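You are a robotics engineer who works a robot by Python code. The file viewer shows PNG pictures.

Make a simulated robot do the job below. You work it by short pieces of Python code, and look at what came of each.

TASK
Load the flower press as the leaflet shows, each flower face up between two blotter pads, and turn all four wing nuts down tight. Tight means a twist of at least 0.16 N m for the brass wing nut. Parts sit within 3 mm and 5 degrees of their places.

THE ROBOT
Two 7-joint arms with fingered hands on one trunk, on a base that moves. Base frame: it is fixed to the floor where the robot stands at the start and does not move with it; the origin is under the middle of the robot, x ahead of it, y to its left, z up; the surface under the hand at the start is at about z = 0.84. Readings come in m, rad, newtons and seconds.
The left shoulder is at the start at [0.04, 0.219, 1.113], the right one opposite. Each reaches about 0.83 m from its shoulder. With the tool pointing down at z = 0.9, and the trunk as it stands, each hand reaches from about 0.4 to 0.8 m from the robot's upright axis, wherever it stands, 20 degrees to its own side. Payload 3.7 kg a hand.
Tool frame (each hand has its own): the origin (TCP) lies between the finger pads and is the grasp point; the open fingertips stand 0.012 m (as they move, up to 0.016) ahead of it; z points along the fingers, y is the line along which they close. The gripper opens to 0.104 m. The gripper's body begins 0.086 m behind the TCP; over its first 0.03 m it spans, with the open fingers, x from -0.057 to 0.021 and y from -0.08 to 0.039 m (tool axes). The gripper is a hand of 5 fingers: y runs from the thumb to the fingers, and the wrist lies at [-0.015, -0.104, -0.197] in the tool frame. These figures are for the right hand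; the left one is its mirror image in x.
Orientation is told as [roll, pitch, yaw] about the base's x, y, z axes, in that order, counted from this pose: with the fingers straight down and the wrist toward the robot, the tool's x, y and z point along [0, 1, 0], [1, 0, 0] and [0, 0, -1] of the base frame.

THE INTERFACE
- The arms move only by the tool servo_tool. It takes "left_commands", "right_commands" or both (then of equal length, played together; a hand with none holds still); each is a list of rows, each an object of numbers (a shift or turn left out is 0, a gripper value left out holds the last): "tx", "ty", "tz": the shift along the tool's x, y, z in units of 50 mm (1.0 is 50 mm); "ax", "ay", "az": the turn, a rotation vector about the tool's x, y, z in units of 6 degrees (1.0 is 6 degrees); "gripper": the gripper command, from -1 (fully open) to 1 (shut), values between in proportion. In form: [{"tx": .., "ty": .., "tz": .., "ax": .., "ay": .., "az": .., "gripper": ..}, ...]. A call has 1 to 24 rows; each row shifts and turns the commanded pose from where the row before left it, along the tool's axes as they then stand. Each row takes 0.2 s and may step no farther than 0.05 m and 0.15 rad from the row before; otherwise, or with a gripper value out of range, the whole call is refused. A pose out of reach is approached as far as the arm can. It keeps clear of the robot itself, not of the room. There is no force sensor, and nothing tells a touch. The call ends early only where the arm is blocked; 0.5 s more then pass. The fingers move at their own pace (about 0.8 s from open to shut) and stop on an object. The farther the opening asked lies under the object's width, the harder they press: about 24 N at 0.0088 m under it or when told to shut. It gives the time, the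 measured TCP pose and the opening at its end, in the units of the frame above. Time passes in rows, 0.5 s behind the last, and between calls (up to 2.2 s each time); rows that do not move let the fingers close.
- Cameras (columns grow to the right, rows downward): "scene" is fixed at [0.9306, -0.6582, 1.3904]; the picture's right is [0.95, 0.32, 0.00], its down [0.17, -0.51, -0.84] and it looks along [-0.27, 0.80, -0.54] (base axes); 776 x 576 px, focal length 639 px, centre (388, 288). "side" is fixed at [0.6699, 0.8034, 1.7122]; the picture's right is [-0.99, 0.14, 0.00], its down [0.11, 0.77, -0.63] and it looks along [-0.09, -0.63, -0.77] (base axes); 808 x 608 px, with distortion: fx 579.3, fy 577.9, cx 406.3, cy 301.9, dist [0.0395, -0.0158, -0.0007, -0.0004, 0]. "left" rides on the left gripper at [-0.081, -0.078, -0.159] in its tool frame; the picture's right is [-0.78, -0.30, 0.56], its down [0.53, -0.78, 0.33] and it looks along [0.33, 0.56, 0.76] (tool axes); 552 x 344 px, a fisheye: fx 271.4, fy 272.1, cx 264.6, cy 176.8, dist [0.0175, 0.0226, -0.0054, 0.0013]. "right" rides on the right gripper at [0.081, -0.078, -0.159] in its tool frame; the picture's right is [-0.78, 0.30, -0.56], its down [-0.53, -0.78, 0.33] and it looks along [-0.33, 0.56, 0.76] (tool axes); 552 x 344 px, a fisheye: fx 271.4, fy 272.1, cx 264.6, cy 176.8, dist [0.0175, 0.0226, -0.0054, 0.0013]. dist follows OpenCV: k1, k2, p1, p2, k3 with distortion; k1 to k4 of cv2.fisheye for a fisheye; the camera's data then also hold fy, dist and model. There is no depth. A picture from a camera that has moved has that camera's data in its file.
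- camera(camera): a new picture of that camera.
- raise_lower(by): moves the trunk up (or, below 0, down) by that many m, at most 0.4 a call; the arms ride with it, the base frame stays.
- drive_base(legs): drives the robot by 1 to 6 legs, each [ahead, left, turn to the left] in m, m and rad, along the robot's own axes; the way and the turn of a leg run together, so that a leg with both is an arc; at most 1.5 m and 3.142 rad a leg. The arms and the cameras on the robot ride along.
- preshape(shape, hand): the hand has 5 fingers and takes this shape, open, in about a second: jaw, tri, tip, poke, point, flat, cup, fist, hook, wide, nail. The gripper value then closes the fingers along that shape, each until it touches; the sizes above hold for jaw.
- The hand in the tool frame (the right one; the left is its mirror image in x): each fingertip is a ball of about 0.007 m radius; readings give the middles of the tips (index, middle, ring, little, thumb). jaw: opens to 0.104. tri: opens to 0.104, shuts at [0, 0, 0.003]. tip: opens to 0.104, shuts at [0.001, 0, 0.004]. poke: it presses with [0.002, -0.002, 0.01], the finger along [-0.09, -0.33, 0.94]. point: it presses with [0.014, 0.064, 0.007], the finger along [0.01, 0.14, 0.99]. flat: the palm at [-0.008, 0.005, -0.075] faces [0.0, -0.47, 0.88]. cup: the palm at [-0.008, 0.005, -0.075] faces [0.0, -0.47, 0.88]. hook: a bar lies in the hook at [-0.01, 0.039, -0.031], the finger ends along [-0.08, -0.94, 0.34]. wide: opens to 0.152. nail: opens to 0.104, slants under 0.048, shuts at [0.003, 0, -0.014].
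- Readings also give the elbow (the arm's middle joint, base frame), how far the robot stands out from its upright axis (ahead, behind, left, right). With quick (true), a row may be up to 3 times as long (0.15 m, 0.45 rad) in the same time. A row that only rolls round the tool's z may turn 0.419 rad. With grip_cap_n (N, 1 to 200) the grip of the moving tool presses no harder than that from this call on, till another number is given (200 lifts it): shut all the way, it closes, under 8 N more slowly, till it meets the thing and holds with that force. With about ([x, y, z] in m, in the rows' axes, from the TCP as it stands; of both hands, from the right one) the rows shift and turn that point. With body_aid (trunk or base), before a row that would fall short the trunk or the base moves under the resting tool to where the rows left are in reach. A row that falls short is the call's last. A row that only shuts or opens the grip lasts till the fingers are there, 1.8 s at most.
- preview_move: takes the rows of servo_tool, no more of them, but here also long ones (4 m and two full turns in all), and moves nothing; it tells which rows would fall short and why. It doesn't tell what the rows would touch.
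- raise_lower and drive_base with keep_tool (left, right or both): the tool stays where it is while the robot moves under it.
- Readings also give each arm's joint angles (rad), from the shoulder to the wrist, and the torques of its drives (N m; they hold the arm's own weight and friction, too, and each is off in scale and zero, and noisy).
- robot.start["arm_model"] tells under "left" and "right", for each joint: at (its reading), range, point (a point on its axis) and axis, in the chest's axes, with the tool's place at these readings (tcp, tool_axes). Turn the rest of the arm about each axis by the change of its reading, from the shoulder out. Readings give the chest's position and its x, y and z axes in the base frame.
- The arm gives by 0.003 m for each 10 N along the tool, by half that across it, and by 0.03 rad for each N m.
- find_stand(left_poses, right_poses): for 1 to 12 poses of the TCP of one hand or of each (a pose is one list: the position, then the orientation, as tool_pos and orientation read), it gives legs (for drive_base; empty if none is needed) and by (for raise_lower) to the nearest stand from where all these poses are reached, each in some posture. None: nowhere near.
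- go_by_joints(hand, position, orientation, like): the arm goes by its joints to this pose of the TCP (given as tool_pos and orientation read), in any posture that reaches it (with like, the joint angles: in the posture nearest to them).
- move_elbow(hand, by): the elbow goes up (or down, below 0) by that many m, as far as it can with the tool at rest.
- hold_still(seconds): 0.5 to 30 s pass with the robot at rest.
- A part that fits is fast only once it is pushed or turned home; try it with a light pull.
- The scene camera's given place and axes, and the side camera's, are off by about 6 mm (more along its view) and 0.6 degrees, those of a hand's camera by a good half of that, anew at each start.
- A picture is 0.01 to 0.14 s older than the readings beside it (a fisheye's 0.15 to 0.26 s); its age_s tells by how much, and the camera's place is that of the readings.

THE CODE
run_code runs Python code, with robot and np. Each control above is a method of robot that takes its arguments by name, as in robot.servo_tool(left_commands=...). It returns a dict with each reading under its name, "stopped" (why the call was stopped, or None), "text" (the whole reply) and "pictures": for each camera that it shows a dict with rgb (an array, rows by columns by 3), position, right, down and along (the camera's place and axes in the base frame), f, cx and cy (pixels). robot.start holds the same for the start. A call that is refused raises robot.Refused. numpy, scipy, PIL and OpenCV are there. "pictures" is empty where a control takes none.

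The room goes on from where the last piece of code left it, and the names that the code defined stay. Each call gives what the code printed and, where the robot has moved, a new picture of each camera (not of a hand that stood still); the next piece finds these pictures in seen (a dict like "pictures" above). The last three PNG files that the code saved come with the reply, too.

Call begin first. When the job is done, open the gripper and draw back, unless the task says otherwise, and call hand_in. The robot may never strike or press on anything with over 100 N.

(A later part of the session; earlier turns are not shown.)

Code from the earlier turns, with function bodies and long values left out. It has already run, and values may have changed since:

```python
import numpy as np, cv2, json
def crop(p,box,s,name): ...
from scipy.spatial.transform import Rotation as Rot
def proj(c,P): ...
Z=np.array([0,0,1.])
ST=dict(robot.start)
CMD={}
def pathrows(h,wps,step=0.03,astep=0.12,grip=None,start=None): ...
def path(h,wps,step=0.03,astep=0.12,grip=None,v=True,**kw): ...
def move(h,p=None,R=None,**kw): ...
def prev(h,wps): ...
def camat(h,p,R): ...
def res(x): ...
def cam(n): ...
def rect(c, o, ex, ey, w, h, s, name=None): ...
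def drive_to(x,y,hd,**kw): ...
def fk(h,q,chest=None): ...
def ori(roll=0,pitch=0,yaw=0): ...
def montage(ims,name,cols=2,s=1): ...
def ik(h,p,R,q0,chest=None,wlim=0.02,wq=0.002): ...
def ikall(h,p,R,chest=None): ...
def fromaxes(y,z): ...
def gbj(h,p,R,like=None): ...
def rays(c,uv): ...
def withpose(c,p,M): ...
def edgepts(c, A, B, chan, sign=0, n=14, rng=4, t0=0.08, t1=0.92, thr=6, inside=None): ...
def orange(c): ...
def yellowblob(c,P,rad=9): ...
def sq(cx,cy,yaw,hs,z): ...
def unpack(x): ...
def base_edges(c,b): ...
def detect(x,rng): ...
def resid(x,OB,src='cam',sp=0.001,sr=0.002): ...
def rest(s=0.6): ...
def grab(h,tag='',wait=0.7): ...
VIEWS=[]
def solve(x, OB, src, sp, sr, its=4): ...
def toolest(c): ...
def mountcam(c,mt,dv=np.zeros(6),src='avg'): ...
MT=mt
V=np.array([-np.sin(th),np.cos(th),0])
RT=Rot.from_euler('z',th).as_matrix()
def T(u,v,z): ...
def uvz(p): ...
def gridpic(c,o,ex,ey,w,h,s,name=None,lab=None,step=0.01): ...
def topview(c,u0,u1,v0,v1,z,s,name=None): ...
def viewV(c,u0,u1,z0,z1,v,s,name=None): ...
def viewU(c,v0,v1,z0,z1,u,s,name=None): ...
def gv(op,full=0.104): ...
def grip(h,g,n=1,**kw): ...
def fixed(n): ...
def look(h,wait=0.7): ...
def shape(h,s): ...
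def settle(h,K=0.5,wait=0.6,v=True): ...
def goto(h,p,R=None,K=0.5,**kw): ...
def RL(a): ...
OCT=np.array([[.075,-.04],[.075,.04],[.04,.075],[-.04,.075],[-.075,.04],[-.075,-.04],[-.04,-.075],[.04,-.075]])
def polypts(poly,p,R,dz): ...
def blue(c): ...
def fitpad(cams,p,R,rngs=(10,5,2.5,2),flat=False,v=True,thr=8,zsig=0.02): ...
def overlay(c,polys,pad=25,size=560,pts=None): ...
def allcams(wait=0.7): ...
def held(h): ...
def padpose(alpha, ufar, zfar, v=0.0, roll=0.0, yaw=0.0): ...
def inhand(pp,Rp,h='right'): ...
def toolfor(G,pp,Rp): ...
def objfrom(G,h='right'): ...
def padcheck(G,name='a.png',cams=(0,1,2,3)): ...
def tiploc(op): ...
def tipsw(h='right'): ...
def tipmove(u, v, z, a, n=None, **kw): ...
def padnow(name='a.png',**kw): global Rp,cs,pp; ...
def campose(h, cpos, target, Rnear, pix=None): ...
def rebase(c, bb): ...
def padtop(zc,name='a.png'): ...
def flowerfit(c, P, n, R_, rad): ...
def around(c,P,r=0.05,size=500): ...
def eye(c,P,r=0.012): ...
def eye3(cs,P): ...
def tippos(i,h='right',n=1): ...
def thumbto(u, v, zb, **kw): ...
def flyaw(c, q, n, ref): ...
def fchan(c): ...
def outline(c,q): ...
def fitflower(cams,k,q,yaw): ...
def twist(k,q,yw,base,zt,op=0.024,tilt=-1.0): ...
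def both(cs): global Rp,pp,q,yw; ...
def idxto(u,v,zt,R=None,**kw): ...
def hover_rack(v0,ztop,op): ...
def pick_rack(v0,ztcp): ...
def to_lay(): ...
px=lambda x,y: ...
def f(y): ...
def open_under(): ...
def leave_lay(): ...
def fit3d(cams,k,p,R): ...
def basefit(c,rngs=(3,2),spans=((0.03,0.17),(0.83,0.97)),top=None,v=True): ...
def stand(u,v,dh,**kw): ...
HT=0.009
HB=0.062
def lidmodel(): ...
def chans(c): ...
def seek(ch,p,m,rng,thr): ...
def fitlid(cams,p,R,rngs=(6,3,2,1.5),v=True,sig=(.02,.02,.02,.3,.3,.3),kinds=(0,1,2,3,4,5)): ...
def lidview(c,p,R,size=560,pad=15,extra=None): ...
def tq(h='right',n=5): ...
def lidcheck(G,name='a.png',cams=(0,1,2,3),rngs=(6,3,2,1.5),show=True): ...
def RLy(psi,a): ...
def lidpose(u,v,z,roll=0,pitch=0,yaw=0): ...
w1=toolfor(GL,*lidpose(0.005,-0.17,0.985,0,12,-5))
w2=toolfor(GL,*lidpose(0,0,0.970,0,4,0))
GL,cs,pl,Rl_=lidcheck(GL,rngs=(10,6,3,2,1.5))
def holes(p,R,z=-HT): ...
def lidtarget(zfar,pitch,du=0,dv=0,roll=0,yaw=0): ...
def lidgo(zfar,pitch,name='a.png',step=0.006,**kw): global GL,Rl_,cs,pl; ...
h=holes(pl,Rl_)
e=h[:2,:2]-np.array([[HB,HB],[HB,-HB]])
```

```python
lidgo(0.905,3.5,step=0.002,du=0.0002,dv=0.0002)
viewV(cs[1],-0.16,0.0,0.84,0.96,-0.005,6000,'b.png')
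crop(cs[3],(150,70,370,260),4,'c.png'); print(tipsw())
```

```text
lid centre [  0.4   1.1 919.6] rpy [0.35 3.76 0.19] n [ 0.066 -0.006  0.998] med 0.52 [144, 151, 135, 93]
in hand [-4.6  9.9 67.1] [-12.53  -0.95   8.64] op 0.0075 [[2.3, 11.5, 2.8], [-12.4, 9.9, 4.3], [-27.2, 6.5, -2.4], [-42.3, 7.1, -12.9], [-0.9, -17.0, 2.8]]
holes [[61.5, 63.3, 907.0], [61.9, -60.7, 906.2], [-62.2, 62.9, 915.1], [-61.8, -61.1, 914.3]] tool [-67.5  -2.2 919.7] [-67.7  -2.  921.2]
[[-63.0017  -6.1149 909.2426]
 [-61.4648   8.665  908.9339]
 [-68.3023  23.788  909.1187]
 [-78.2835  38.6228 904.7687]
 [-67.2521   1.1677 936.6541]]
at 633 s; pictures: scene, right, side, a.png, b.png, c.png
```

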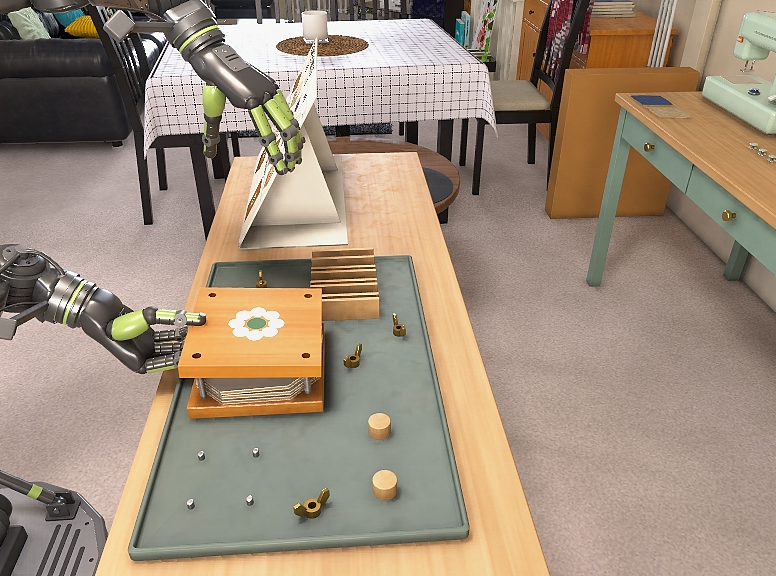

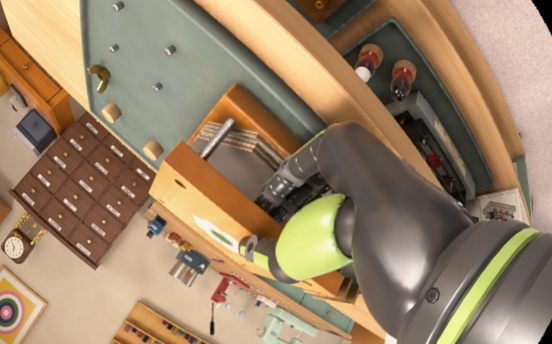

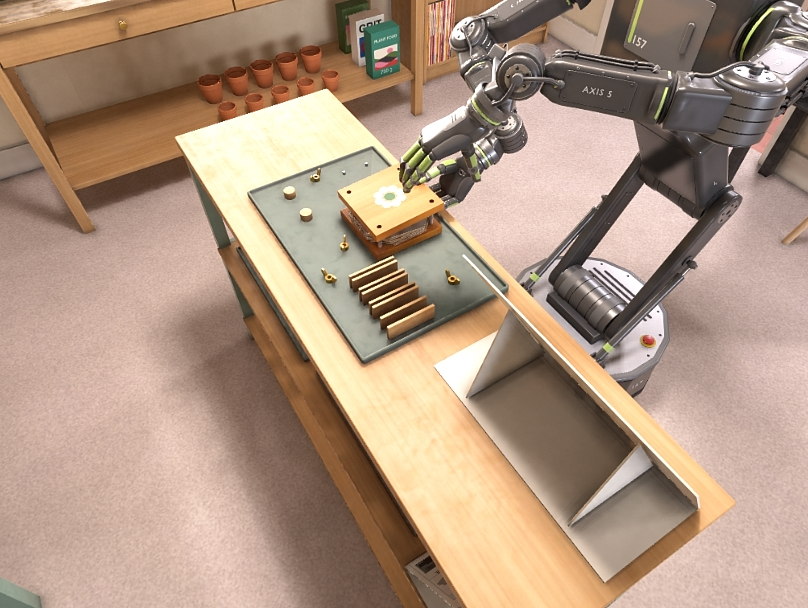

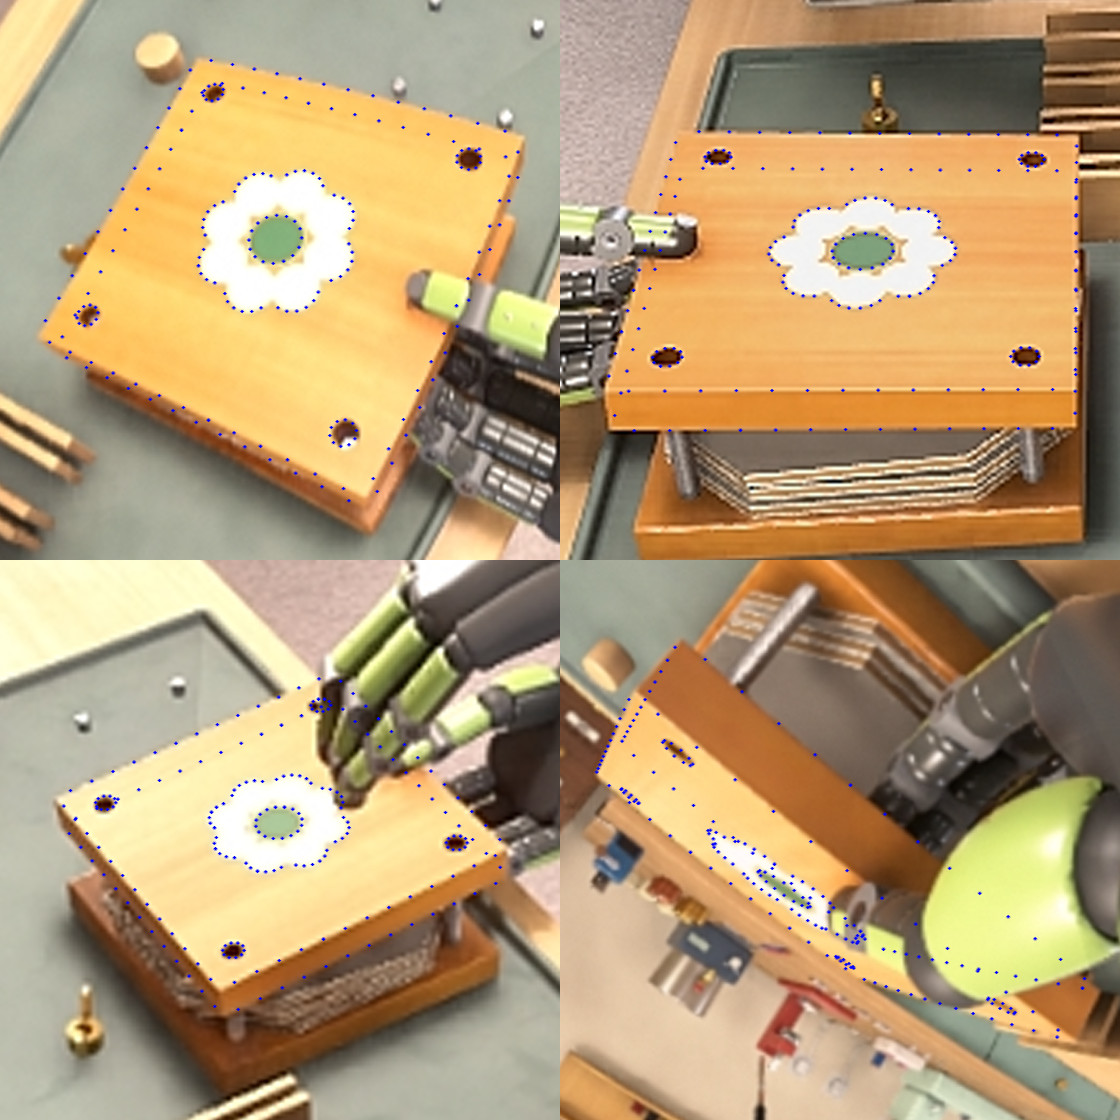

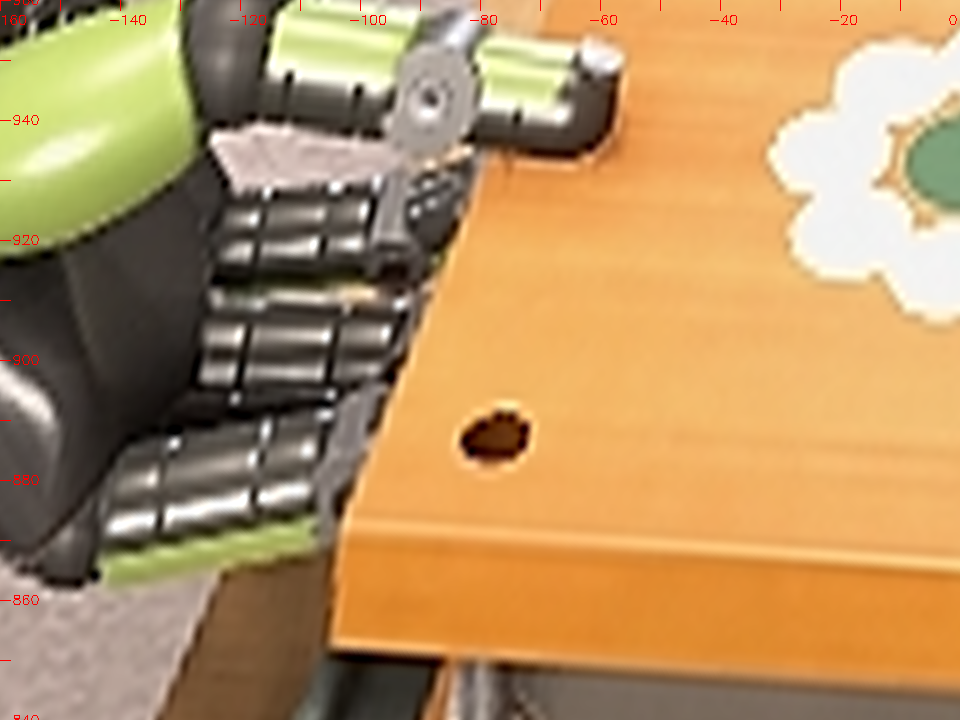

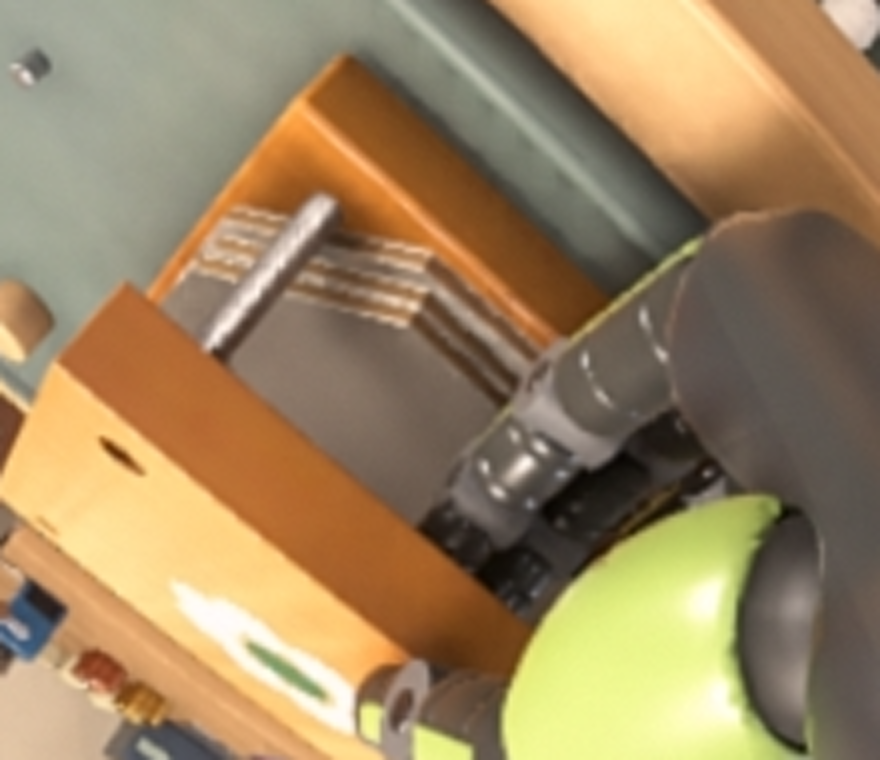

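```python
c0=cs
p,R=CMD['right']; move('right',p+0.0035*Z-0.0008*V,R,step=0.002,v=False)
GL,cs,pl,Rl_=lidcheck(GL,show=False); print('holes',(holes(pl,Rl_)*1e3).round(1).tolist(),'tool',(uvz(CMD['right'][0])*1e3).round(1),(uvz(cs[3]['te'][0])*1e3).round(1))
def side_strip(c,v=-0.075,name=None,s=6000): return viewV(c,-0.095,0.095,0.855,0.925,v,s,name)
a=side_strip(c0[1]); b=side_strip(cs[1]); print(type(a))
from PIL import Image
Image.fromarray(np.vstack([np.array(a),np.array(b)])).save('a.png')
a=viewU(c0[3],-0.09,0.03,0.85,0.925,-0.075,8000); b=viewU(cs[3],-0.09,0.03,0.85,0.925,-0.075,8000)
Image.fromarray(np.vstack([np.array(a),np.array(b)])).save('b.png')
```

```text
lid centre [  0.6   0.2 920.3] rpy [-3.09  3.81 -0.01] n [0.066 0.054 0.996] med 0.62 [144, 152, 133, 71]
in hand [-4.9 12.7 66.8] [-12.55  -1.13   5.2 ] op 0.0078 [[8.4, 11.5, 3.9], [-12.4, 11.2, 4.0], [-28.2, 8.7, -1.1], [-42.3, 7.1, -12.9], [-1.4, -15.1, 2.3]]
holes [[61.6, 61.6, 903.9], [62.1, -62.2, 910.6], [-62.1, 61.6, 912.1], [-61.7, -62.2, 918.8]] tool [-67.5  -3.  923.2] [-67.5  -1.8 922.1]
<class 'numpy.ndarray'>
at 638 s; pictures: scene, side, a.png, b.png
```

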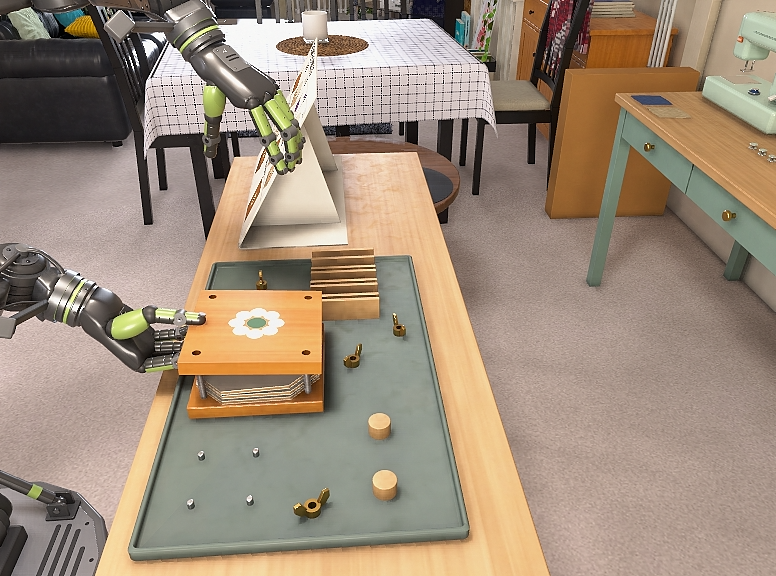

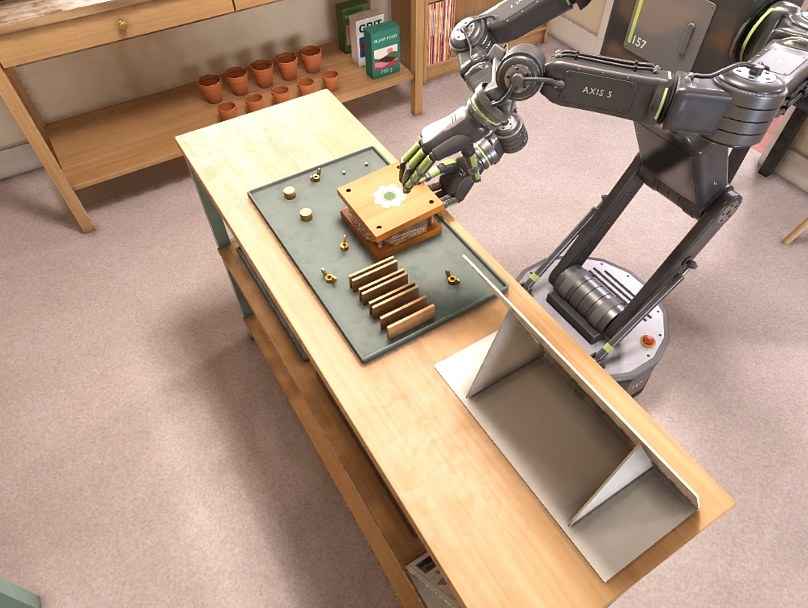

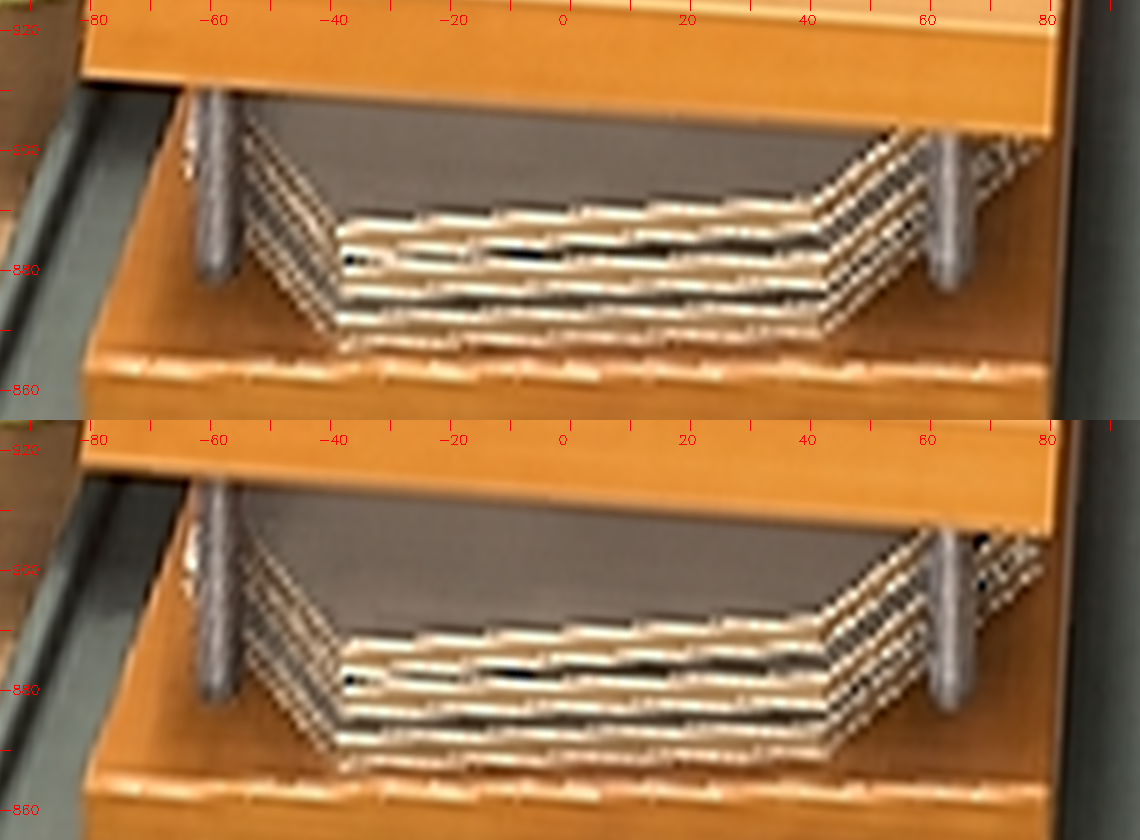

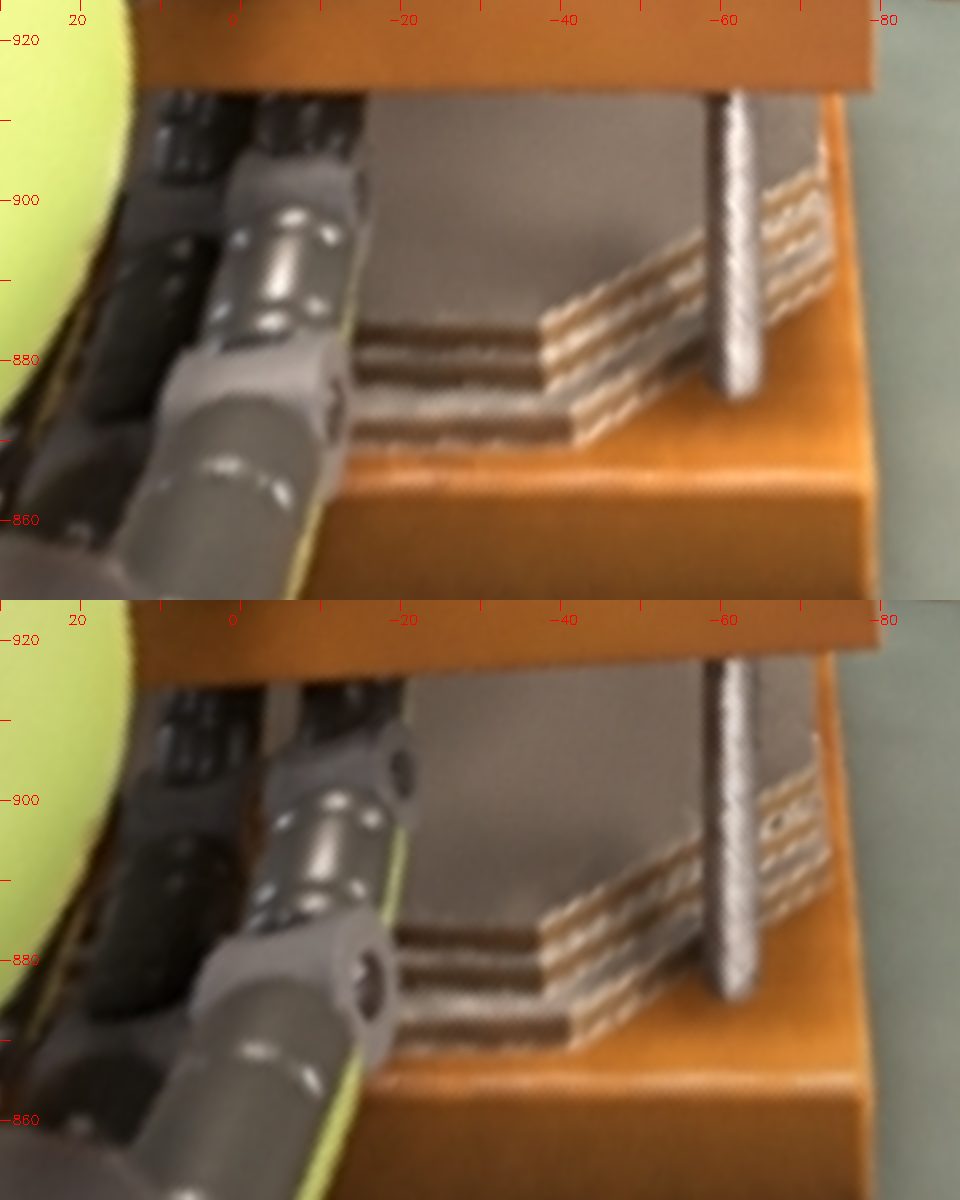

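```python
def pivot(pt,rv_uvz_deg,d=(0,0,0),n=6,g=None,h='right'):
    p,R=CMD[h]; w=[]
    for k in range(1,n+1):
        Rk=Rot.from_rotvec(RT@np.radians(rv_uvz_deg)*k/n).as_matrix(); w.append((pt+RT@np.array(d)*k/n+Rk@(p-pt),Rk@R))
    return path(h,w,v=False,grip=g)
def lidnow(name='a.png',strip='b.png',fit=None):
    global GL,cs,pl,Rl_
    cs=allcams(); pl,Rl_=fitlid(cs[:3] if fit is None else [cs[i] for i in fit],pl,Rl_,rngs=(8,5,3,2,1.5)); GL=inhand(pl,Rl_)
    print('holes',(holes(pl,Rl_)*1e3).round(1).tolist(),'tool',(uvz(CMD['right'][0])*1e3).round(1),(uvz(cs[3]['te'][0])*1e3).round(1),'hand rpy',np.degrees(Rot.from_matrix(RT.T@CMD['right'][1]@RL(0).T@RT).as_euler('xyz')).round(1))
    print('op',ST['right_opening'],'tips',tipsw().round(1).tolist())
    if name: montage([lidview(c,pl,Rl_) for c in cs],name)
    if strip:
        a=side_strip(cs[1],s=5000); b=viewU(cs[3],-0.095,0.095,0.85,0.93,-0.075,5000); w=min(a.shape[1],b.shape[1])
        Image.fromarray(np.vstack([a[:,:w],b[:,:w]])).save(strip)
pivot(T(-0.063,0.003,0.915),(2.5,7,0),(-0.0003,0,0.002))
lidnow()
```

```text
lid centre [  1.1  -1.4 918.4] rpy [1.39 7.51 0.35] n [ 0.131 -0.023  0.991] med 0.48 [138, 146, 136]
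holes [[61.2, 61.2, 902.9], [61.6, -62.7, 899.9], [-61.7, 60.5, 919.1], [-61.3, -63.5, 916.1]] tool [-66.7  -3.3 925.4] [-66.8  -3.5 925. ] hand rpy [-5.8 -1.8 -0.1]
op 0.0073 tips [[-62.7, -10.2, 913.5], [-62.8, 7.5, 912.9], [-68.4, 23.1, 913.9], [-79.2, 38.0, 913.7], [-64.0, -1.8, 940.5]]
at 643 s; pictures: scene, right, side, a.png, b.png
```

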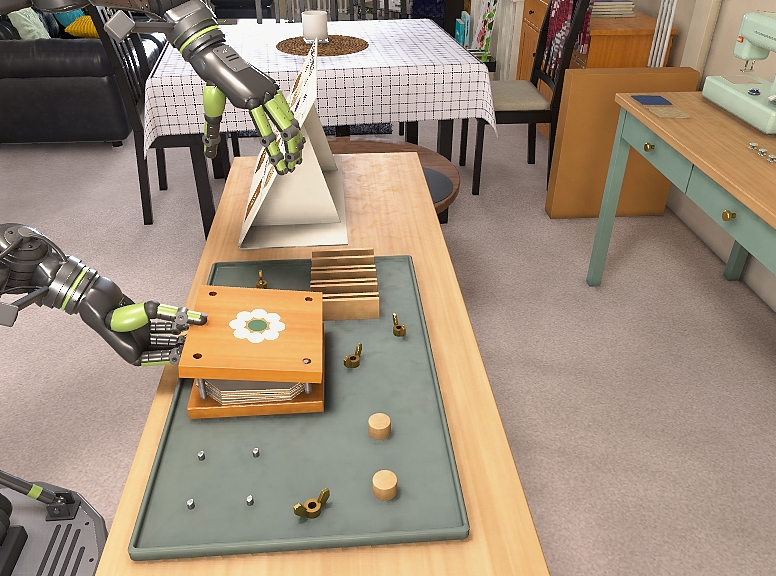

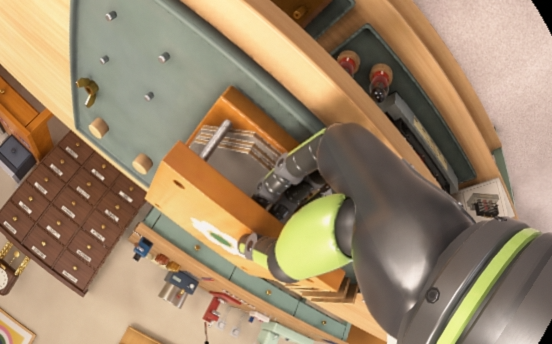

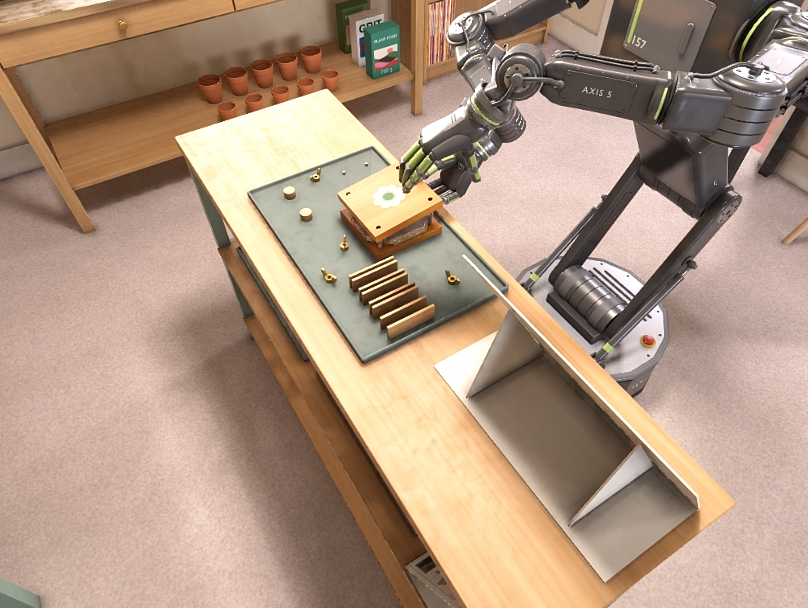

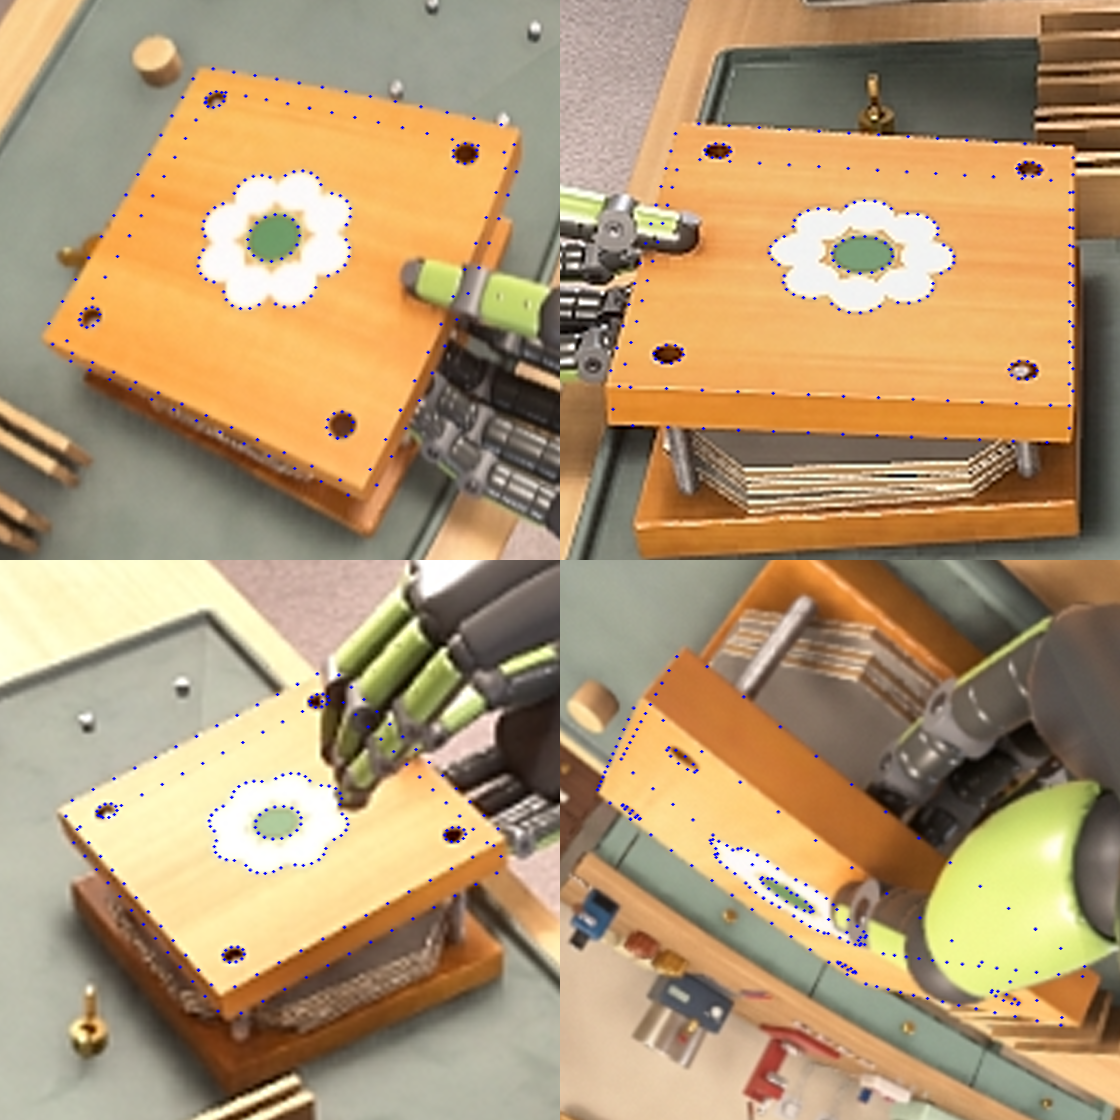

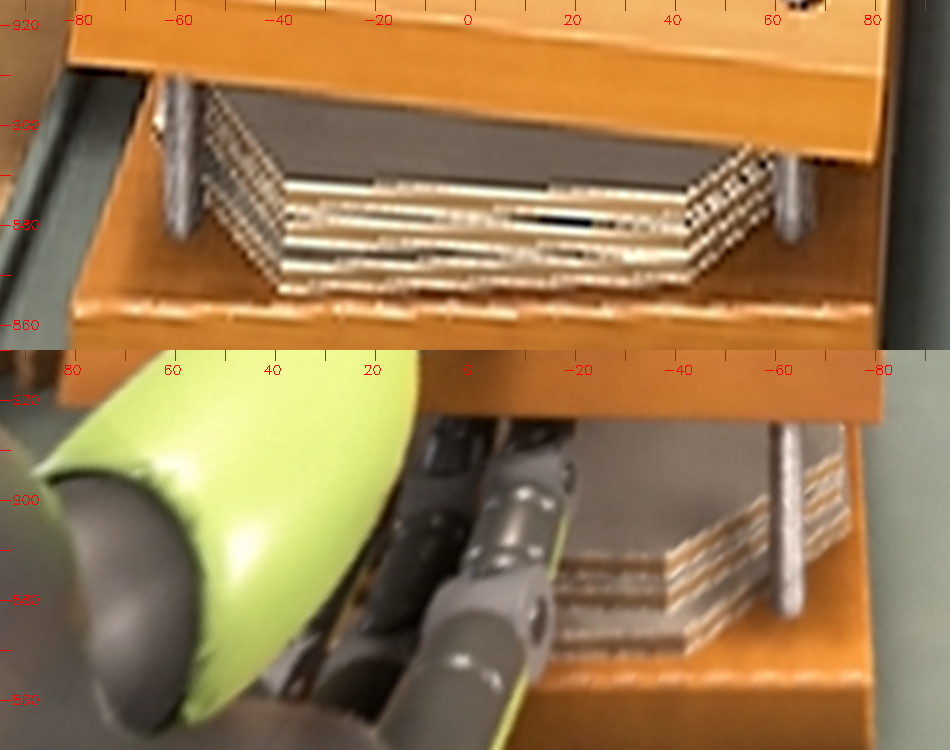

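```python
print(OCT)
PADS=[(-0.0008,-0.0003,0.8695,1.8),(-0.0003,-0.0001,0.8768,-0.4),(0.0009,0.0003,0.8840,-0.14)]
def padpts(k):
    u,v,z,y=PADS[k]; R=RT@Rot.from_euler('z',np.radians(y)).as_matrix(); return np.concatenate([polypts(OCT,T(u,v,z),R,dz) for dz in(0.003,-0.003)])
def marks(c,P,r=0.03,size=560,extra=None):
    m=proj(c,P)[0]; hw=r/np.linalg.norm(np.array(P)-c['position'])*c['f']; s=size/(2*hw); x0,y0=m-hw
    im=cv2.warpAffine(np.ascontiguousarray(c['rgb']),np.array([[s,0,-x0*s],[0,s,-y0*s]]),(size,size),flags=cv2.INTER_CUBIC)
    for k,col in enumerate([(255,0,0),(0,170,0),(0,0,255)]):
        for q in (proj(c,padpts(k))-[x0,y0])*s: cv2.circle(im,(int(round(q[0]*8)),int(round(q[1]*8))),20,col,-1,cv2.LINE_AA,3)
    for z in (0.8662,0.848):
      for q in (proj(c,[T(a,b,z) for a in(-.08,.08) for b in(-.08,.08)])-[x0,y0])*s: cv2.circle(im,(int(round(q[0]*8)),int(round(q[1]*8))),20,(255,0,255),-1,cv2.LINE_AA,3)
    return im
rv=[mountcam(c,MT) for c in VIEWS if c['hand']=='right'][-7:]
print([ (uvz(c['te'][0])*1e3).round(0) for c in rv])
montage([marks(rv[1],T(-0.06,-0.055,0.876),0.035),marks(rv[2],T(-0.06,-0.055,0.876),0.035),marks(rv[3],T(-0.06,-0.055,0.876),0.035),marks(rv[-1],T(-0.06,-0.055,0.876),0.035)],'a.png')
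montage([marks(cs[1],T(-0.055,-0.075,0.876),0.035),marks(cs[1],T(0.055,-0.075,0.876),0.035),marks(cs[2],T(0.055,0.075,0.876),0.04),marks(cs[2],T(-0.055,0.075,0.876),0.04)],'b.png')
```

```text
[[ 0.075 -0.04 ]
 [ 0.075  0.04 ]
 [ 0.04   0.075]
 [-0.04   0.075]
 [-0.075  0.04 ]
 [-0.075 -0.04 ]
 [-0.04  -0.075]
 [ 0.04  -0.075]]
[array([-66.,  -2., 945.]), array([-68.,  -3., 935.]), array([-68.,  -2., 932.]), array([-67.,  -5., 926.]), array([-68.,  -2., 921.]), array([-68.,  -2., 922.]), array([-67.,  -4., 925.])]
at 643 s; pictures: a.png, b.png
```

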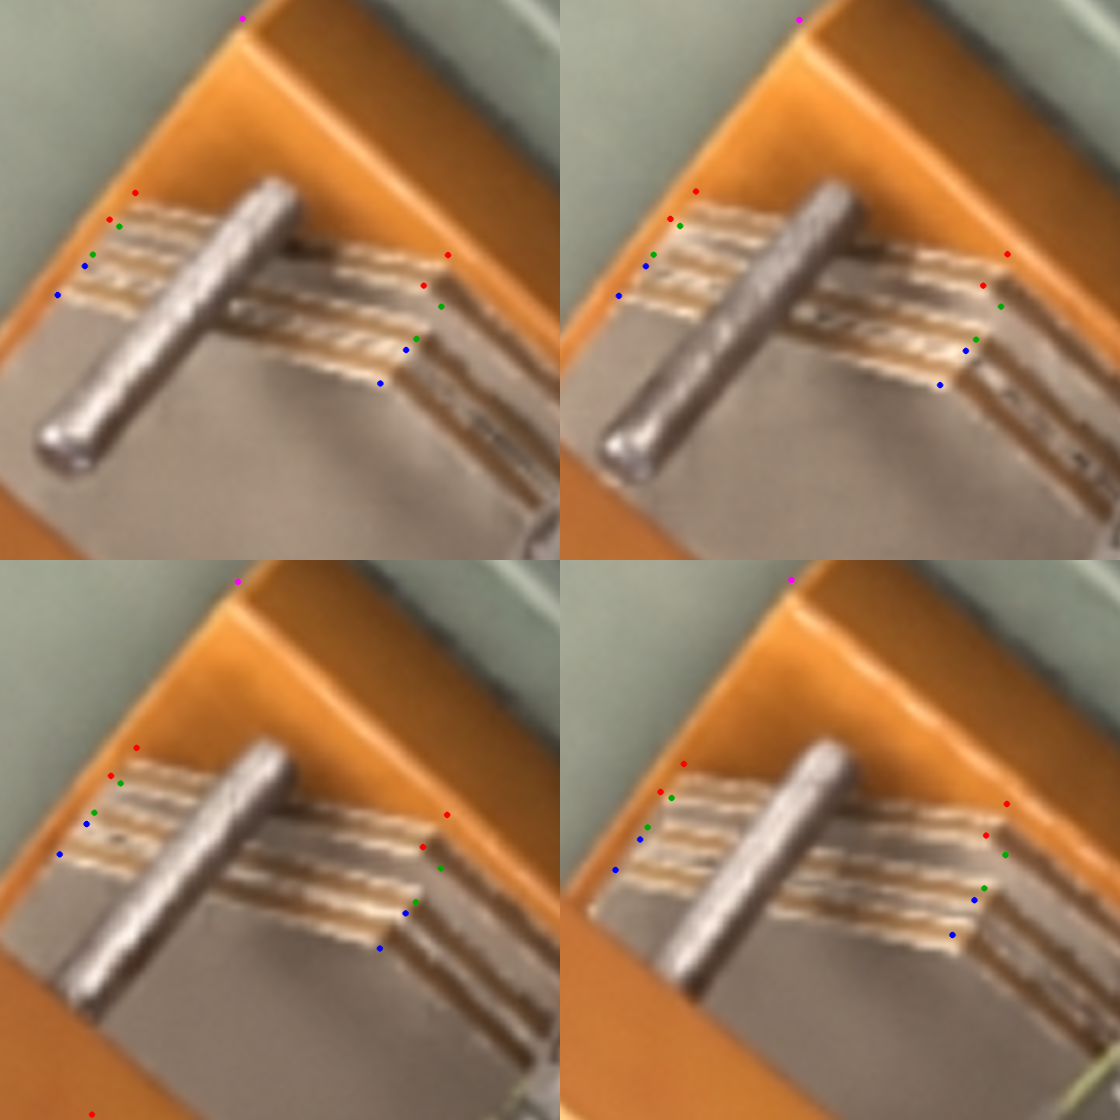

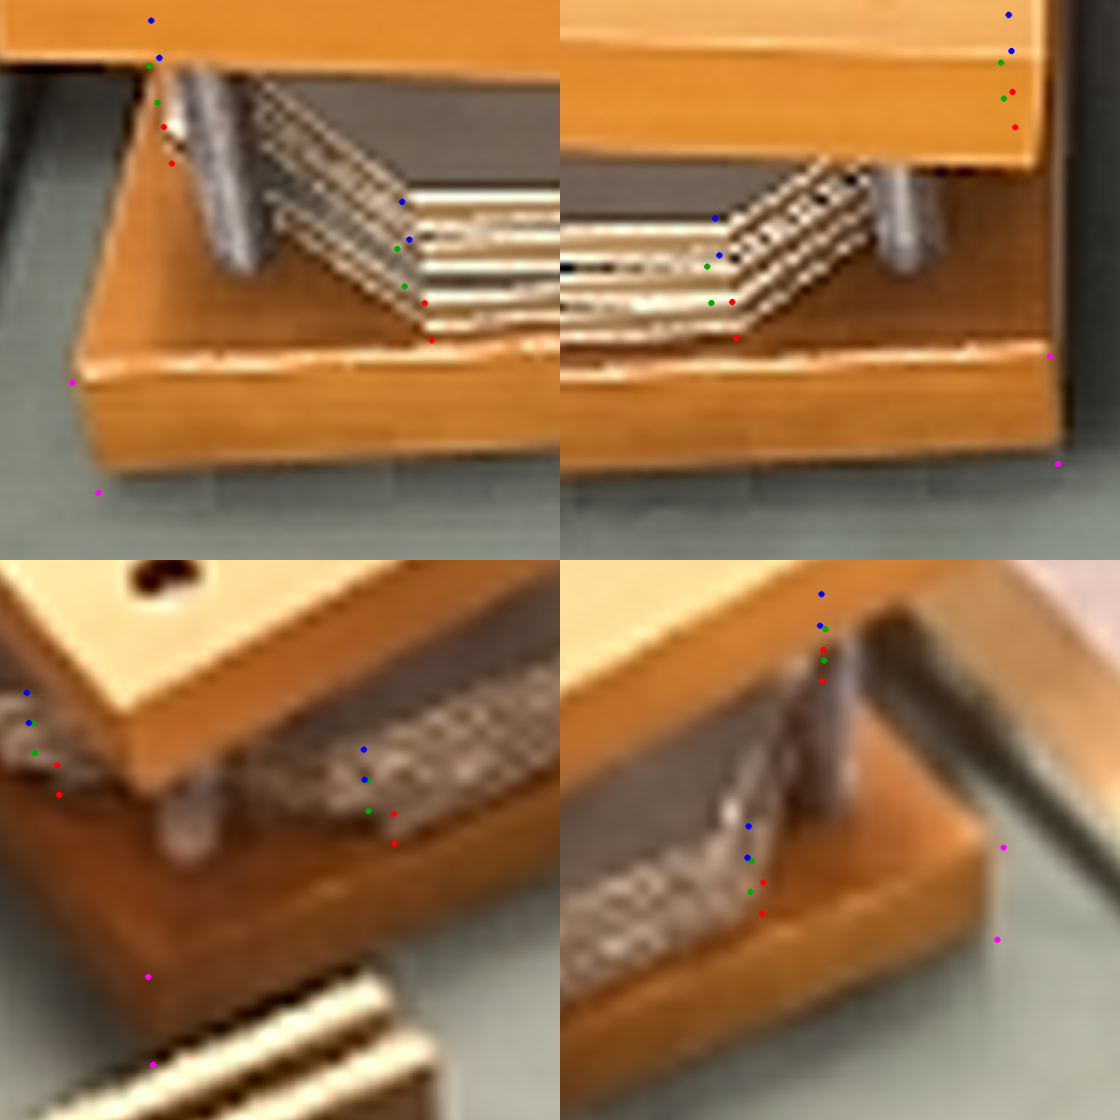

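```python
HANDBOX=np.array([[x,y,z] for x in(-0.024,0.058) for y in(-0.068,0.074) for z in(-0.129,0.011)])
def showpose(h,p,R):
    B=HANDBOX*([1,1,1] if h=='left' else [-1,1,1]); Q=np.array([uvz(p+R@b) for b in B])
    print('tcp',uvz(p).round(3),'box',Q.min(0).round(3),Q.max(0).round(3),'z axis',(RT.T@R[:,2]).round(2),'y axis',(RT.T@R[:,1]).round(2))
C=[]
for cp,pix in [(T(-0.01,0.22,1.10),(400,150)),(T(-0.01,0.22,1.08),(450,200)),(T(-0.01,0.21,1.06),(440,260))]:
    p,R=campose('left',cp,T(0,0.075,0.877),CMD['left'][1],pix); showpose('left',p,R); C.append((p,R))
    print(robot.preview_move(left_commands=pathrows('left',[(p,R)],0.05,0.14)[0])['text'][:200])
```

```text
tcp [0.062 0.198 0.917] box [-0.007  0.131  0.885] [0.183 0.31  1.051] z axis [-0.23 -0.2  -0.95] y axis [ 0.77 -0.63 -0.06]
left hand would fall short: row 4 (row 4: the arm is stretched; short by 0.039 m and 0.07 rad; no clear posture reaches the last pose from here; it does with the base 0.1 m ahead and 0.0 to the left; 
tcp [0.097 0.188 0.917] box [0.026 0.129 0.877] [0.193 0.313 1.057] z axis [-0.02 -0.35 -0.94] y axis [ 0.85 -0.5   0.16]
left hand would fall short: row 4 (row 4: the arm is stretched; short by 0.029 m and 0.052 rad; no clear posture reaches the last pose from here; it does with the base 0.1 m ahead and 0.0 to the left;
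tcp [0.107 0.15  0.912] box [0.03  0.097 0.856] [0.2   0.29  1.054] z axis [ 0.04 -0.54 -0.84] y axis [ 0.86 -0.41  0.3 ]
left hand would fall short: row 5 (row 5: the arm is stretched; short by 0.033 m and 0.087 rad; no clear posture reaches the last pose from here; it does with the base 0.1 m ahead and 0.0 to the left;
at 643 s; pictures: scene, side
```

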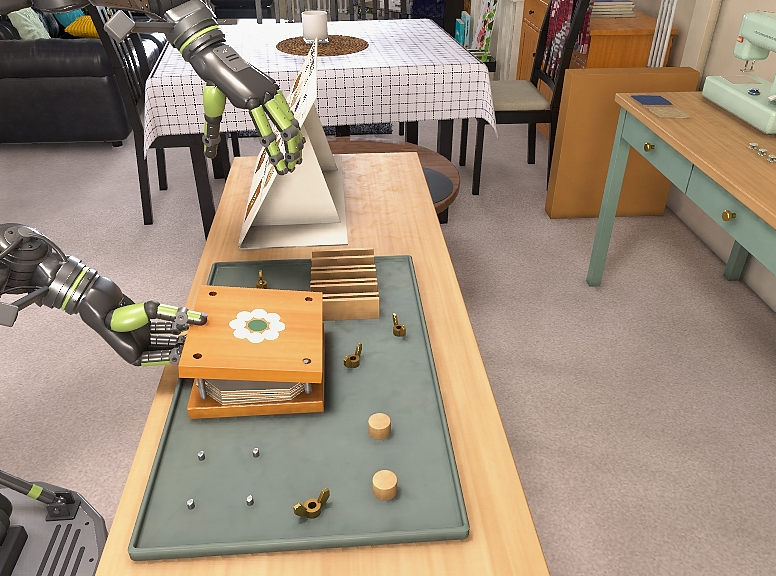

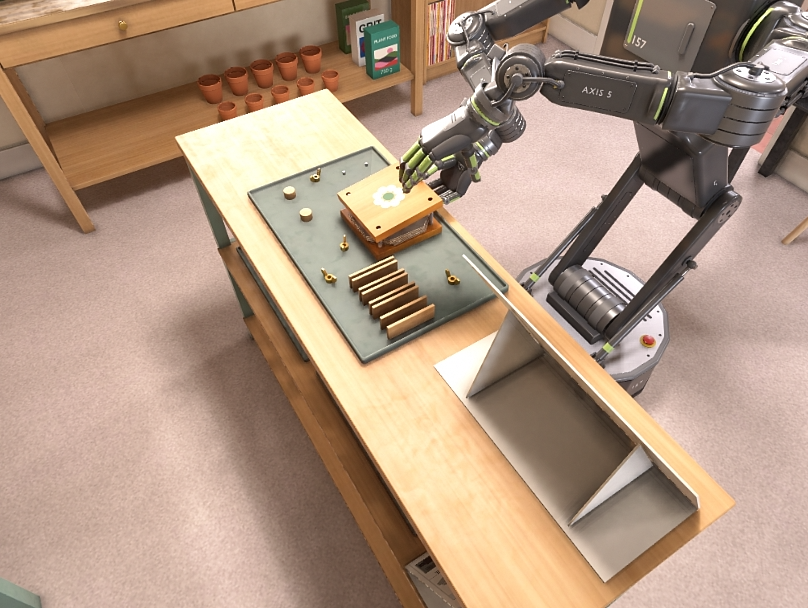

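```python
p,R=T(0.015,0.245,0.955),ori(0,-12,-30); showpose('left',p,R)
w=[(T(-0.01,0.24,1.07),R),(p,R)]
t=robot.preview_move(left_commands=pathrows('left',w,0.05,0.14)[0])['text']; print(t[:150])
if t.startswith('every'):
    path('left',w,step=0.02)
    cl=look('left'); print(uvz(cl['position']))
    montage([marks(cl,T(0.055,0.075,0.876),0.035),marks(cl,T(-0.055,0.07,0.876),0.035)],'a.png')
    viewV(cl,-0.095,0.095,0.845,0.925,0.075,6000,'b.png')
```

```text
tcp [0.015 0.245 0.955] box [-0.078  0.187  0.93 ] [0.109 0.342 1.097] z axis [ 0.18 -0.1  -0.98] y axis [ 0.85 -0.49  0.21]
every row is in reach
left fingertips at the last pose, as now bent (base frame): [[0.539, 0.106, 0.964], [0.542, 0.122, 0.964], [0.544, 0.139, 0.968]
left at [0.4829 0.1188 0.9555] err mm [-1.1  0.8  0.5] deg [ 0.13  0.18 -0.18] op 0.1035
[-0.1226  0.2317  1.0972]
at 647 s; pictures: scene, right, left, side, a.png, b.png
```

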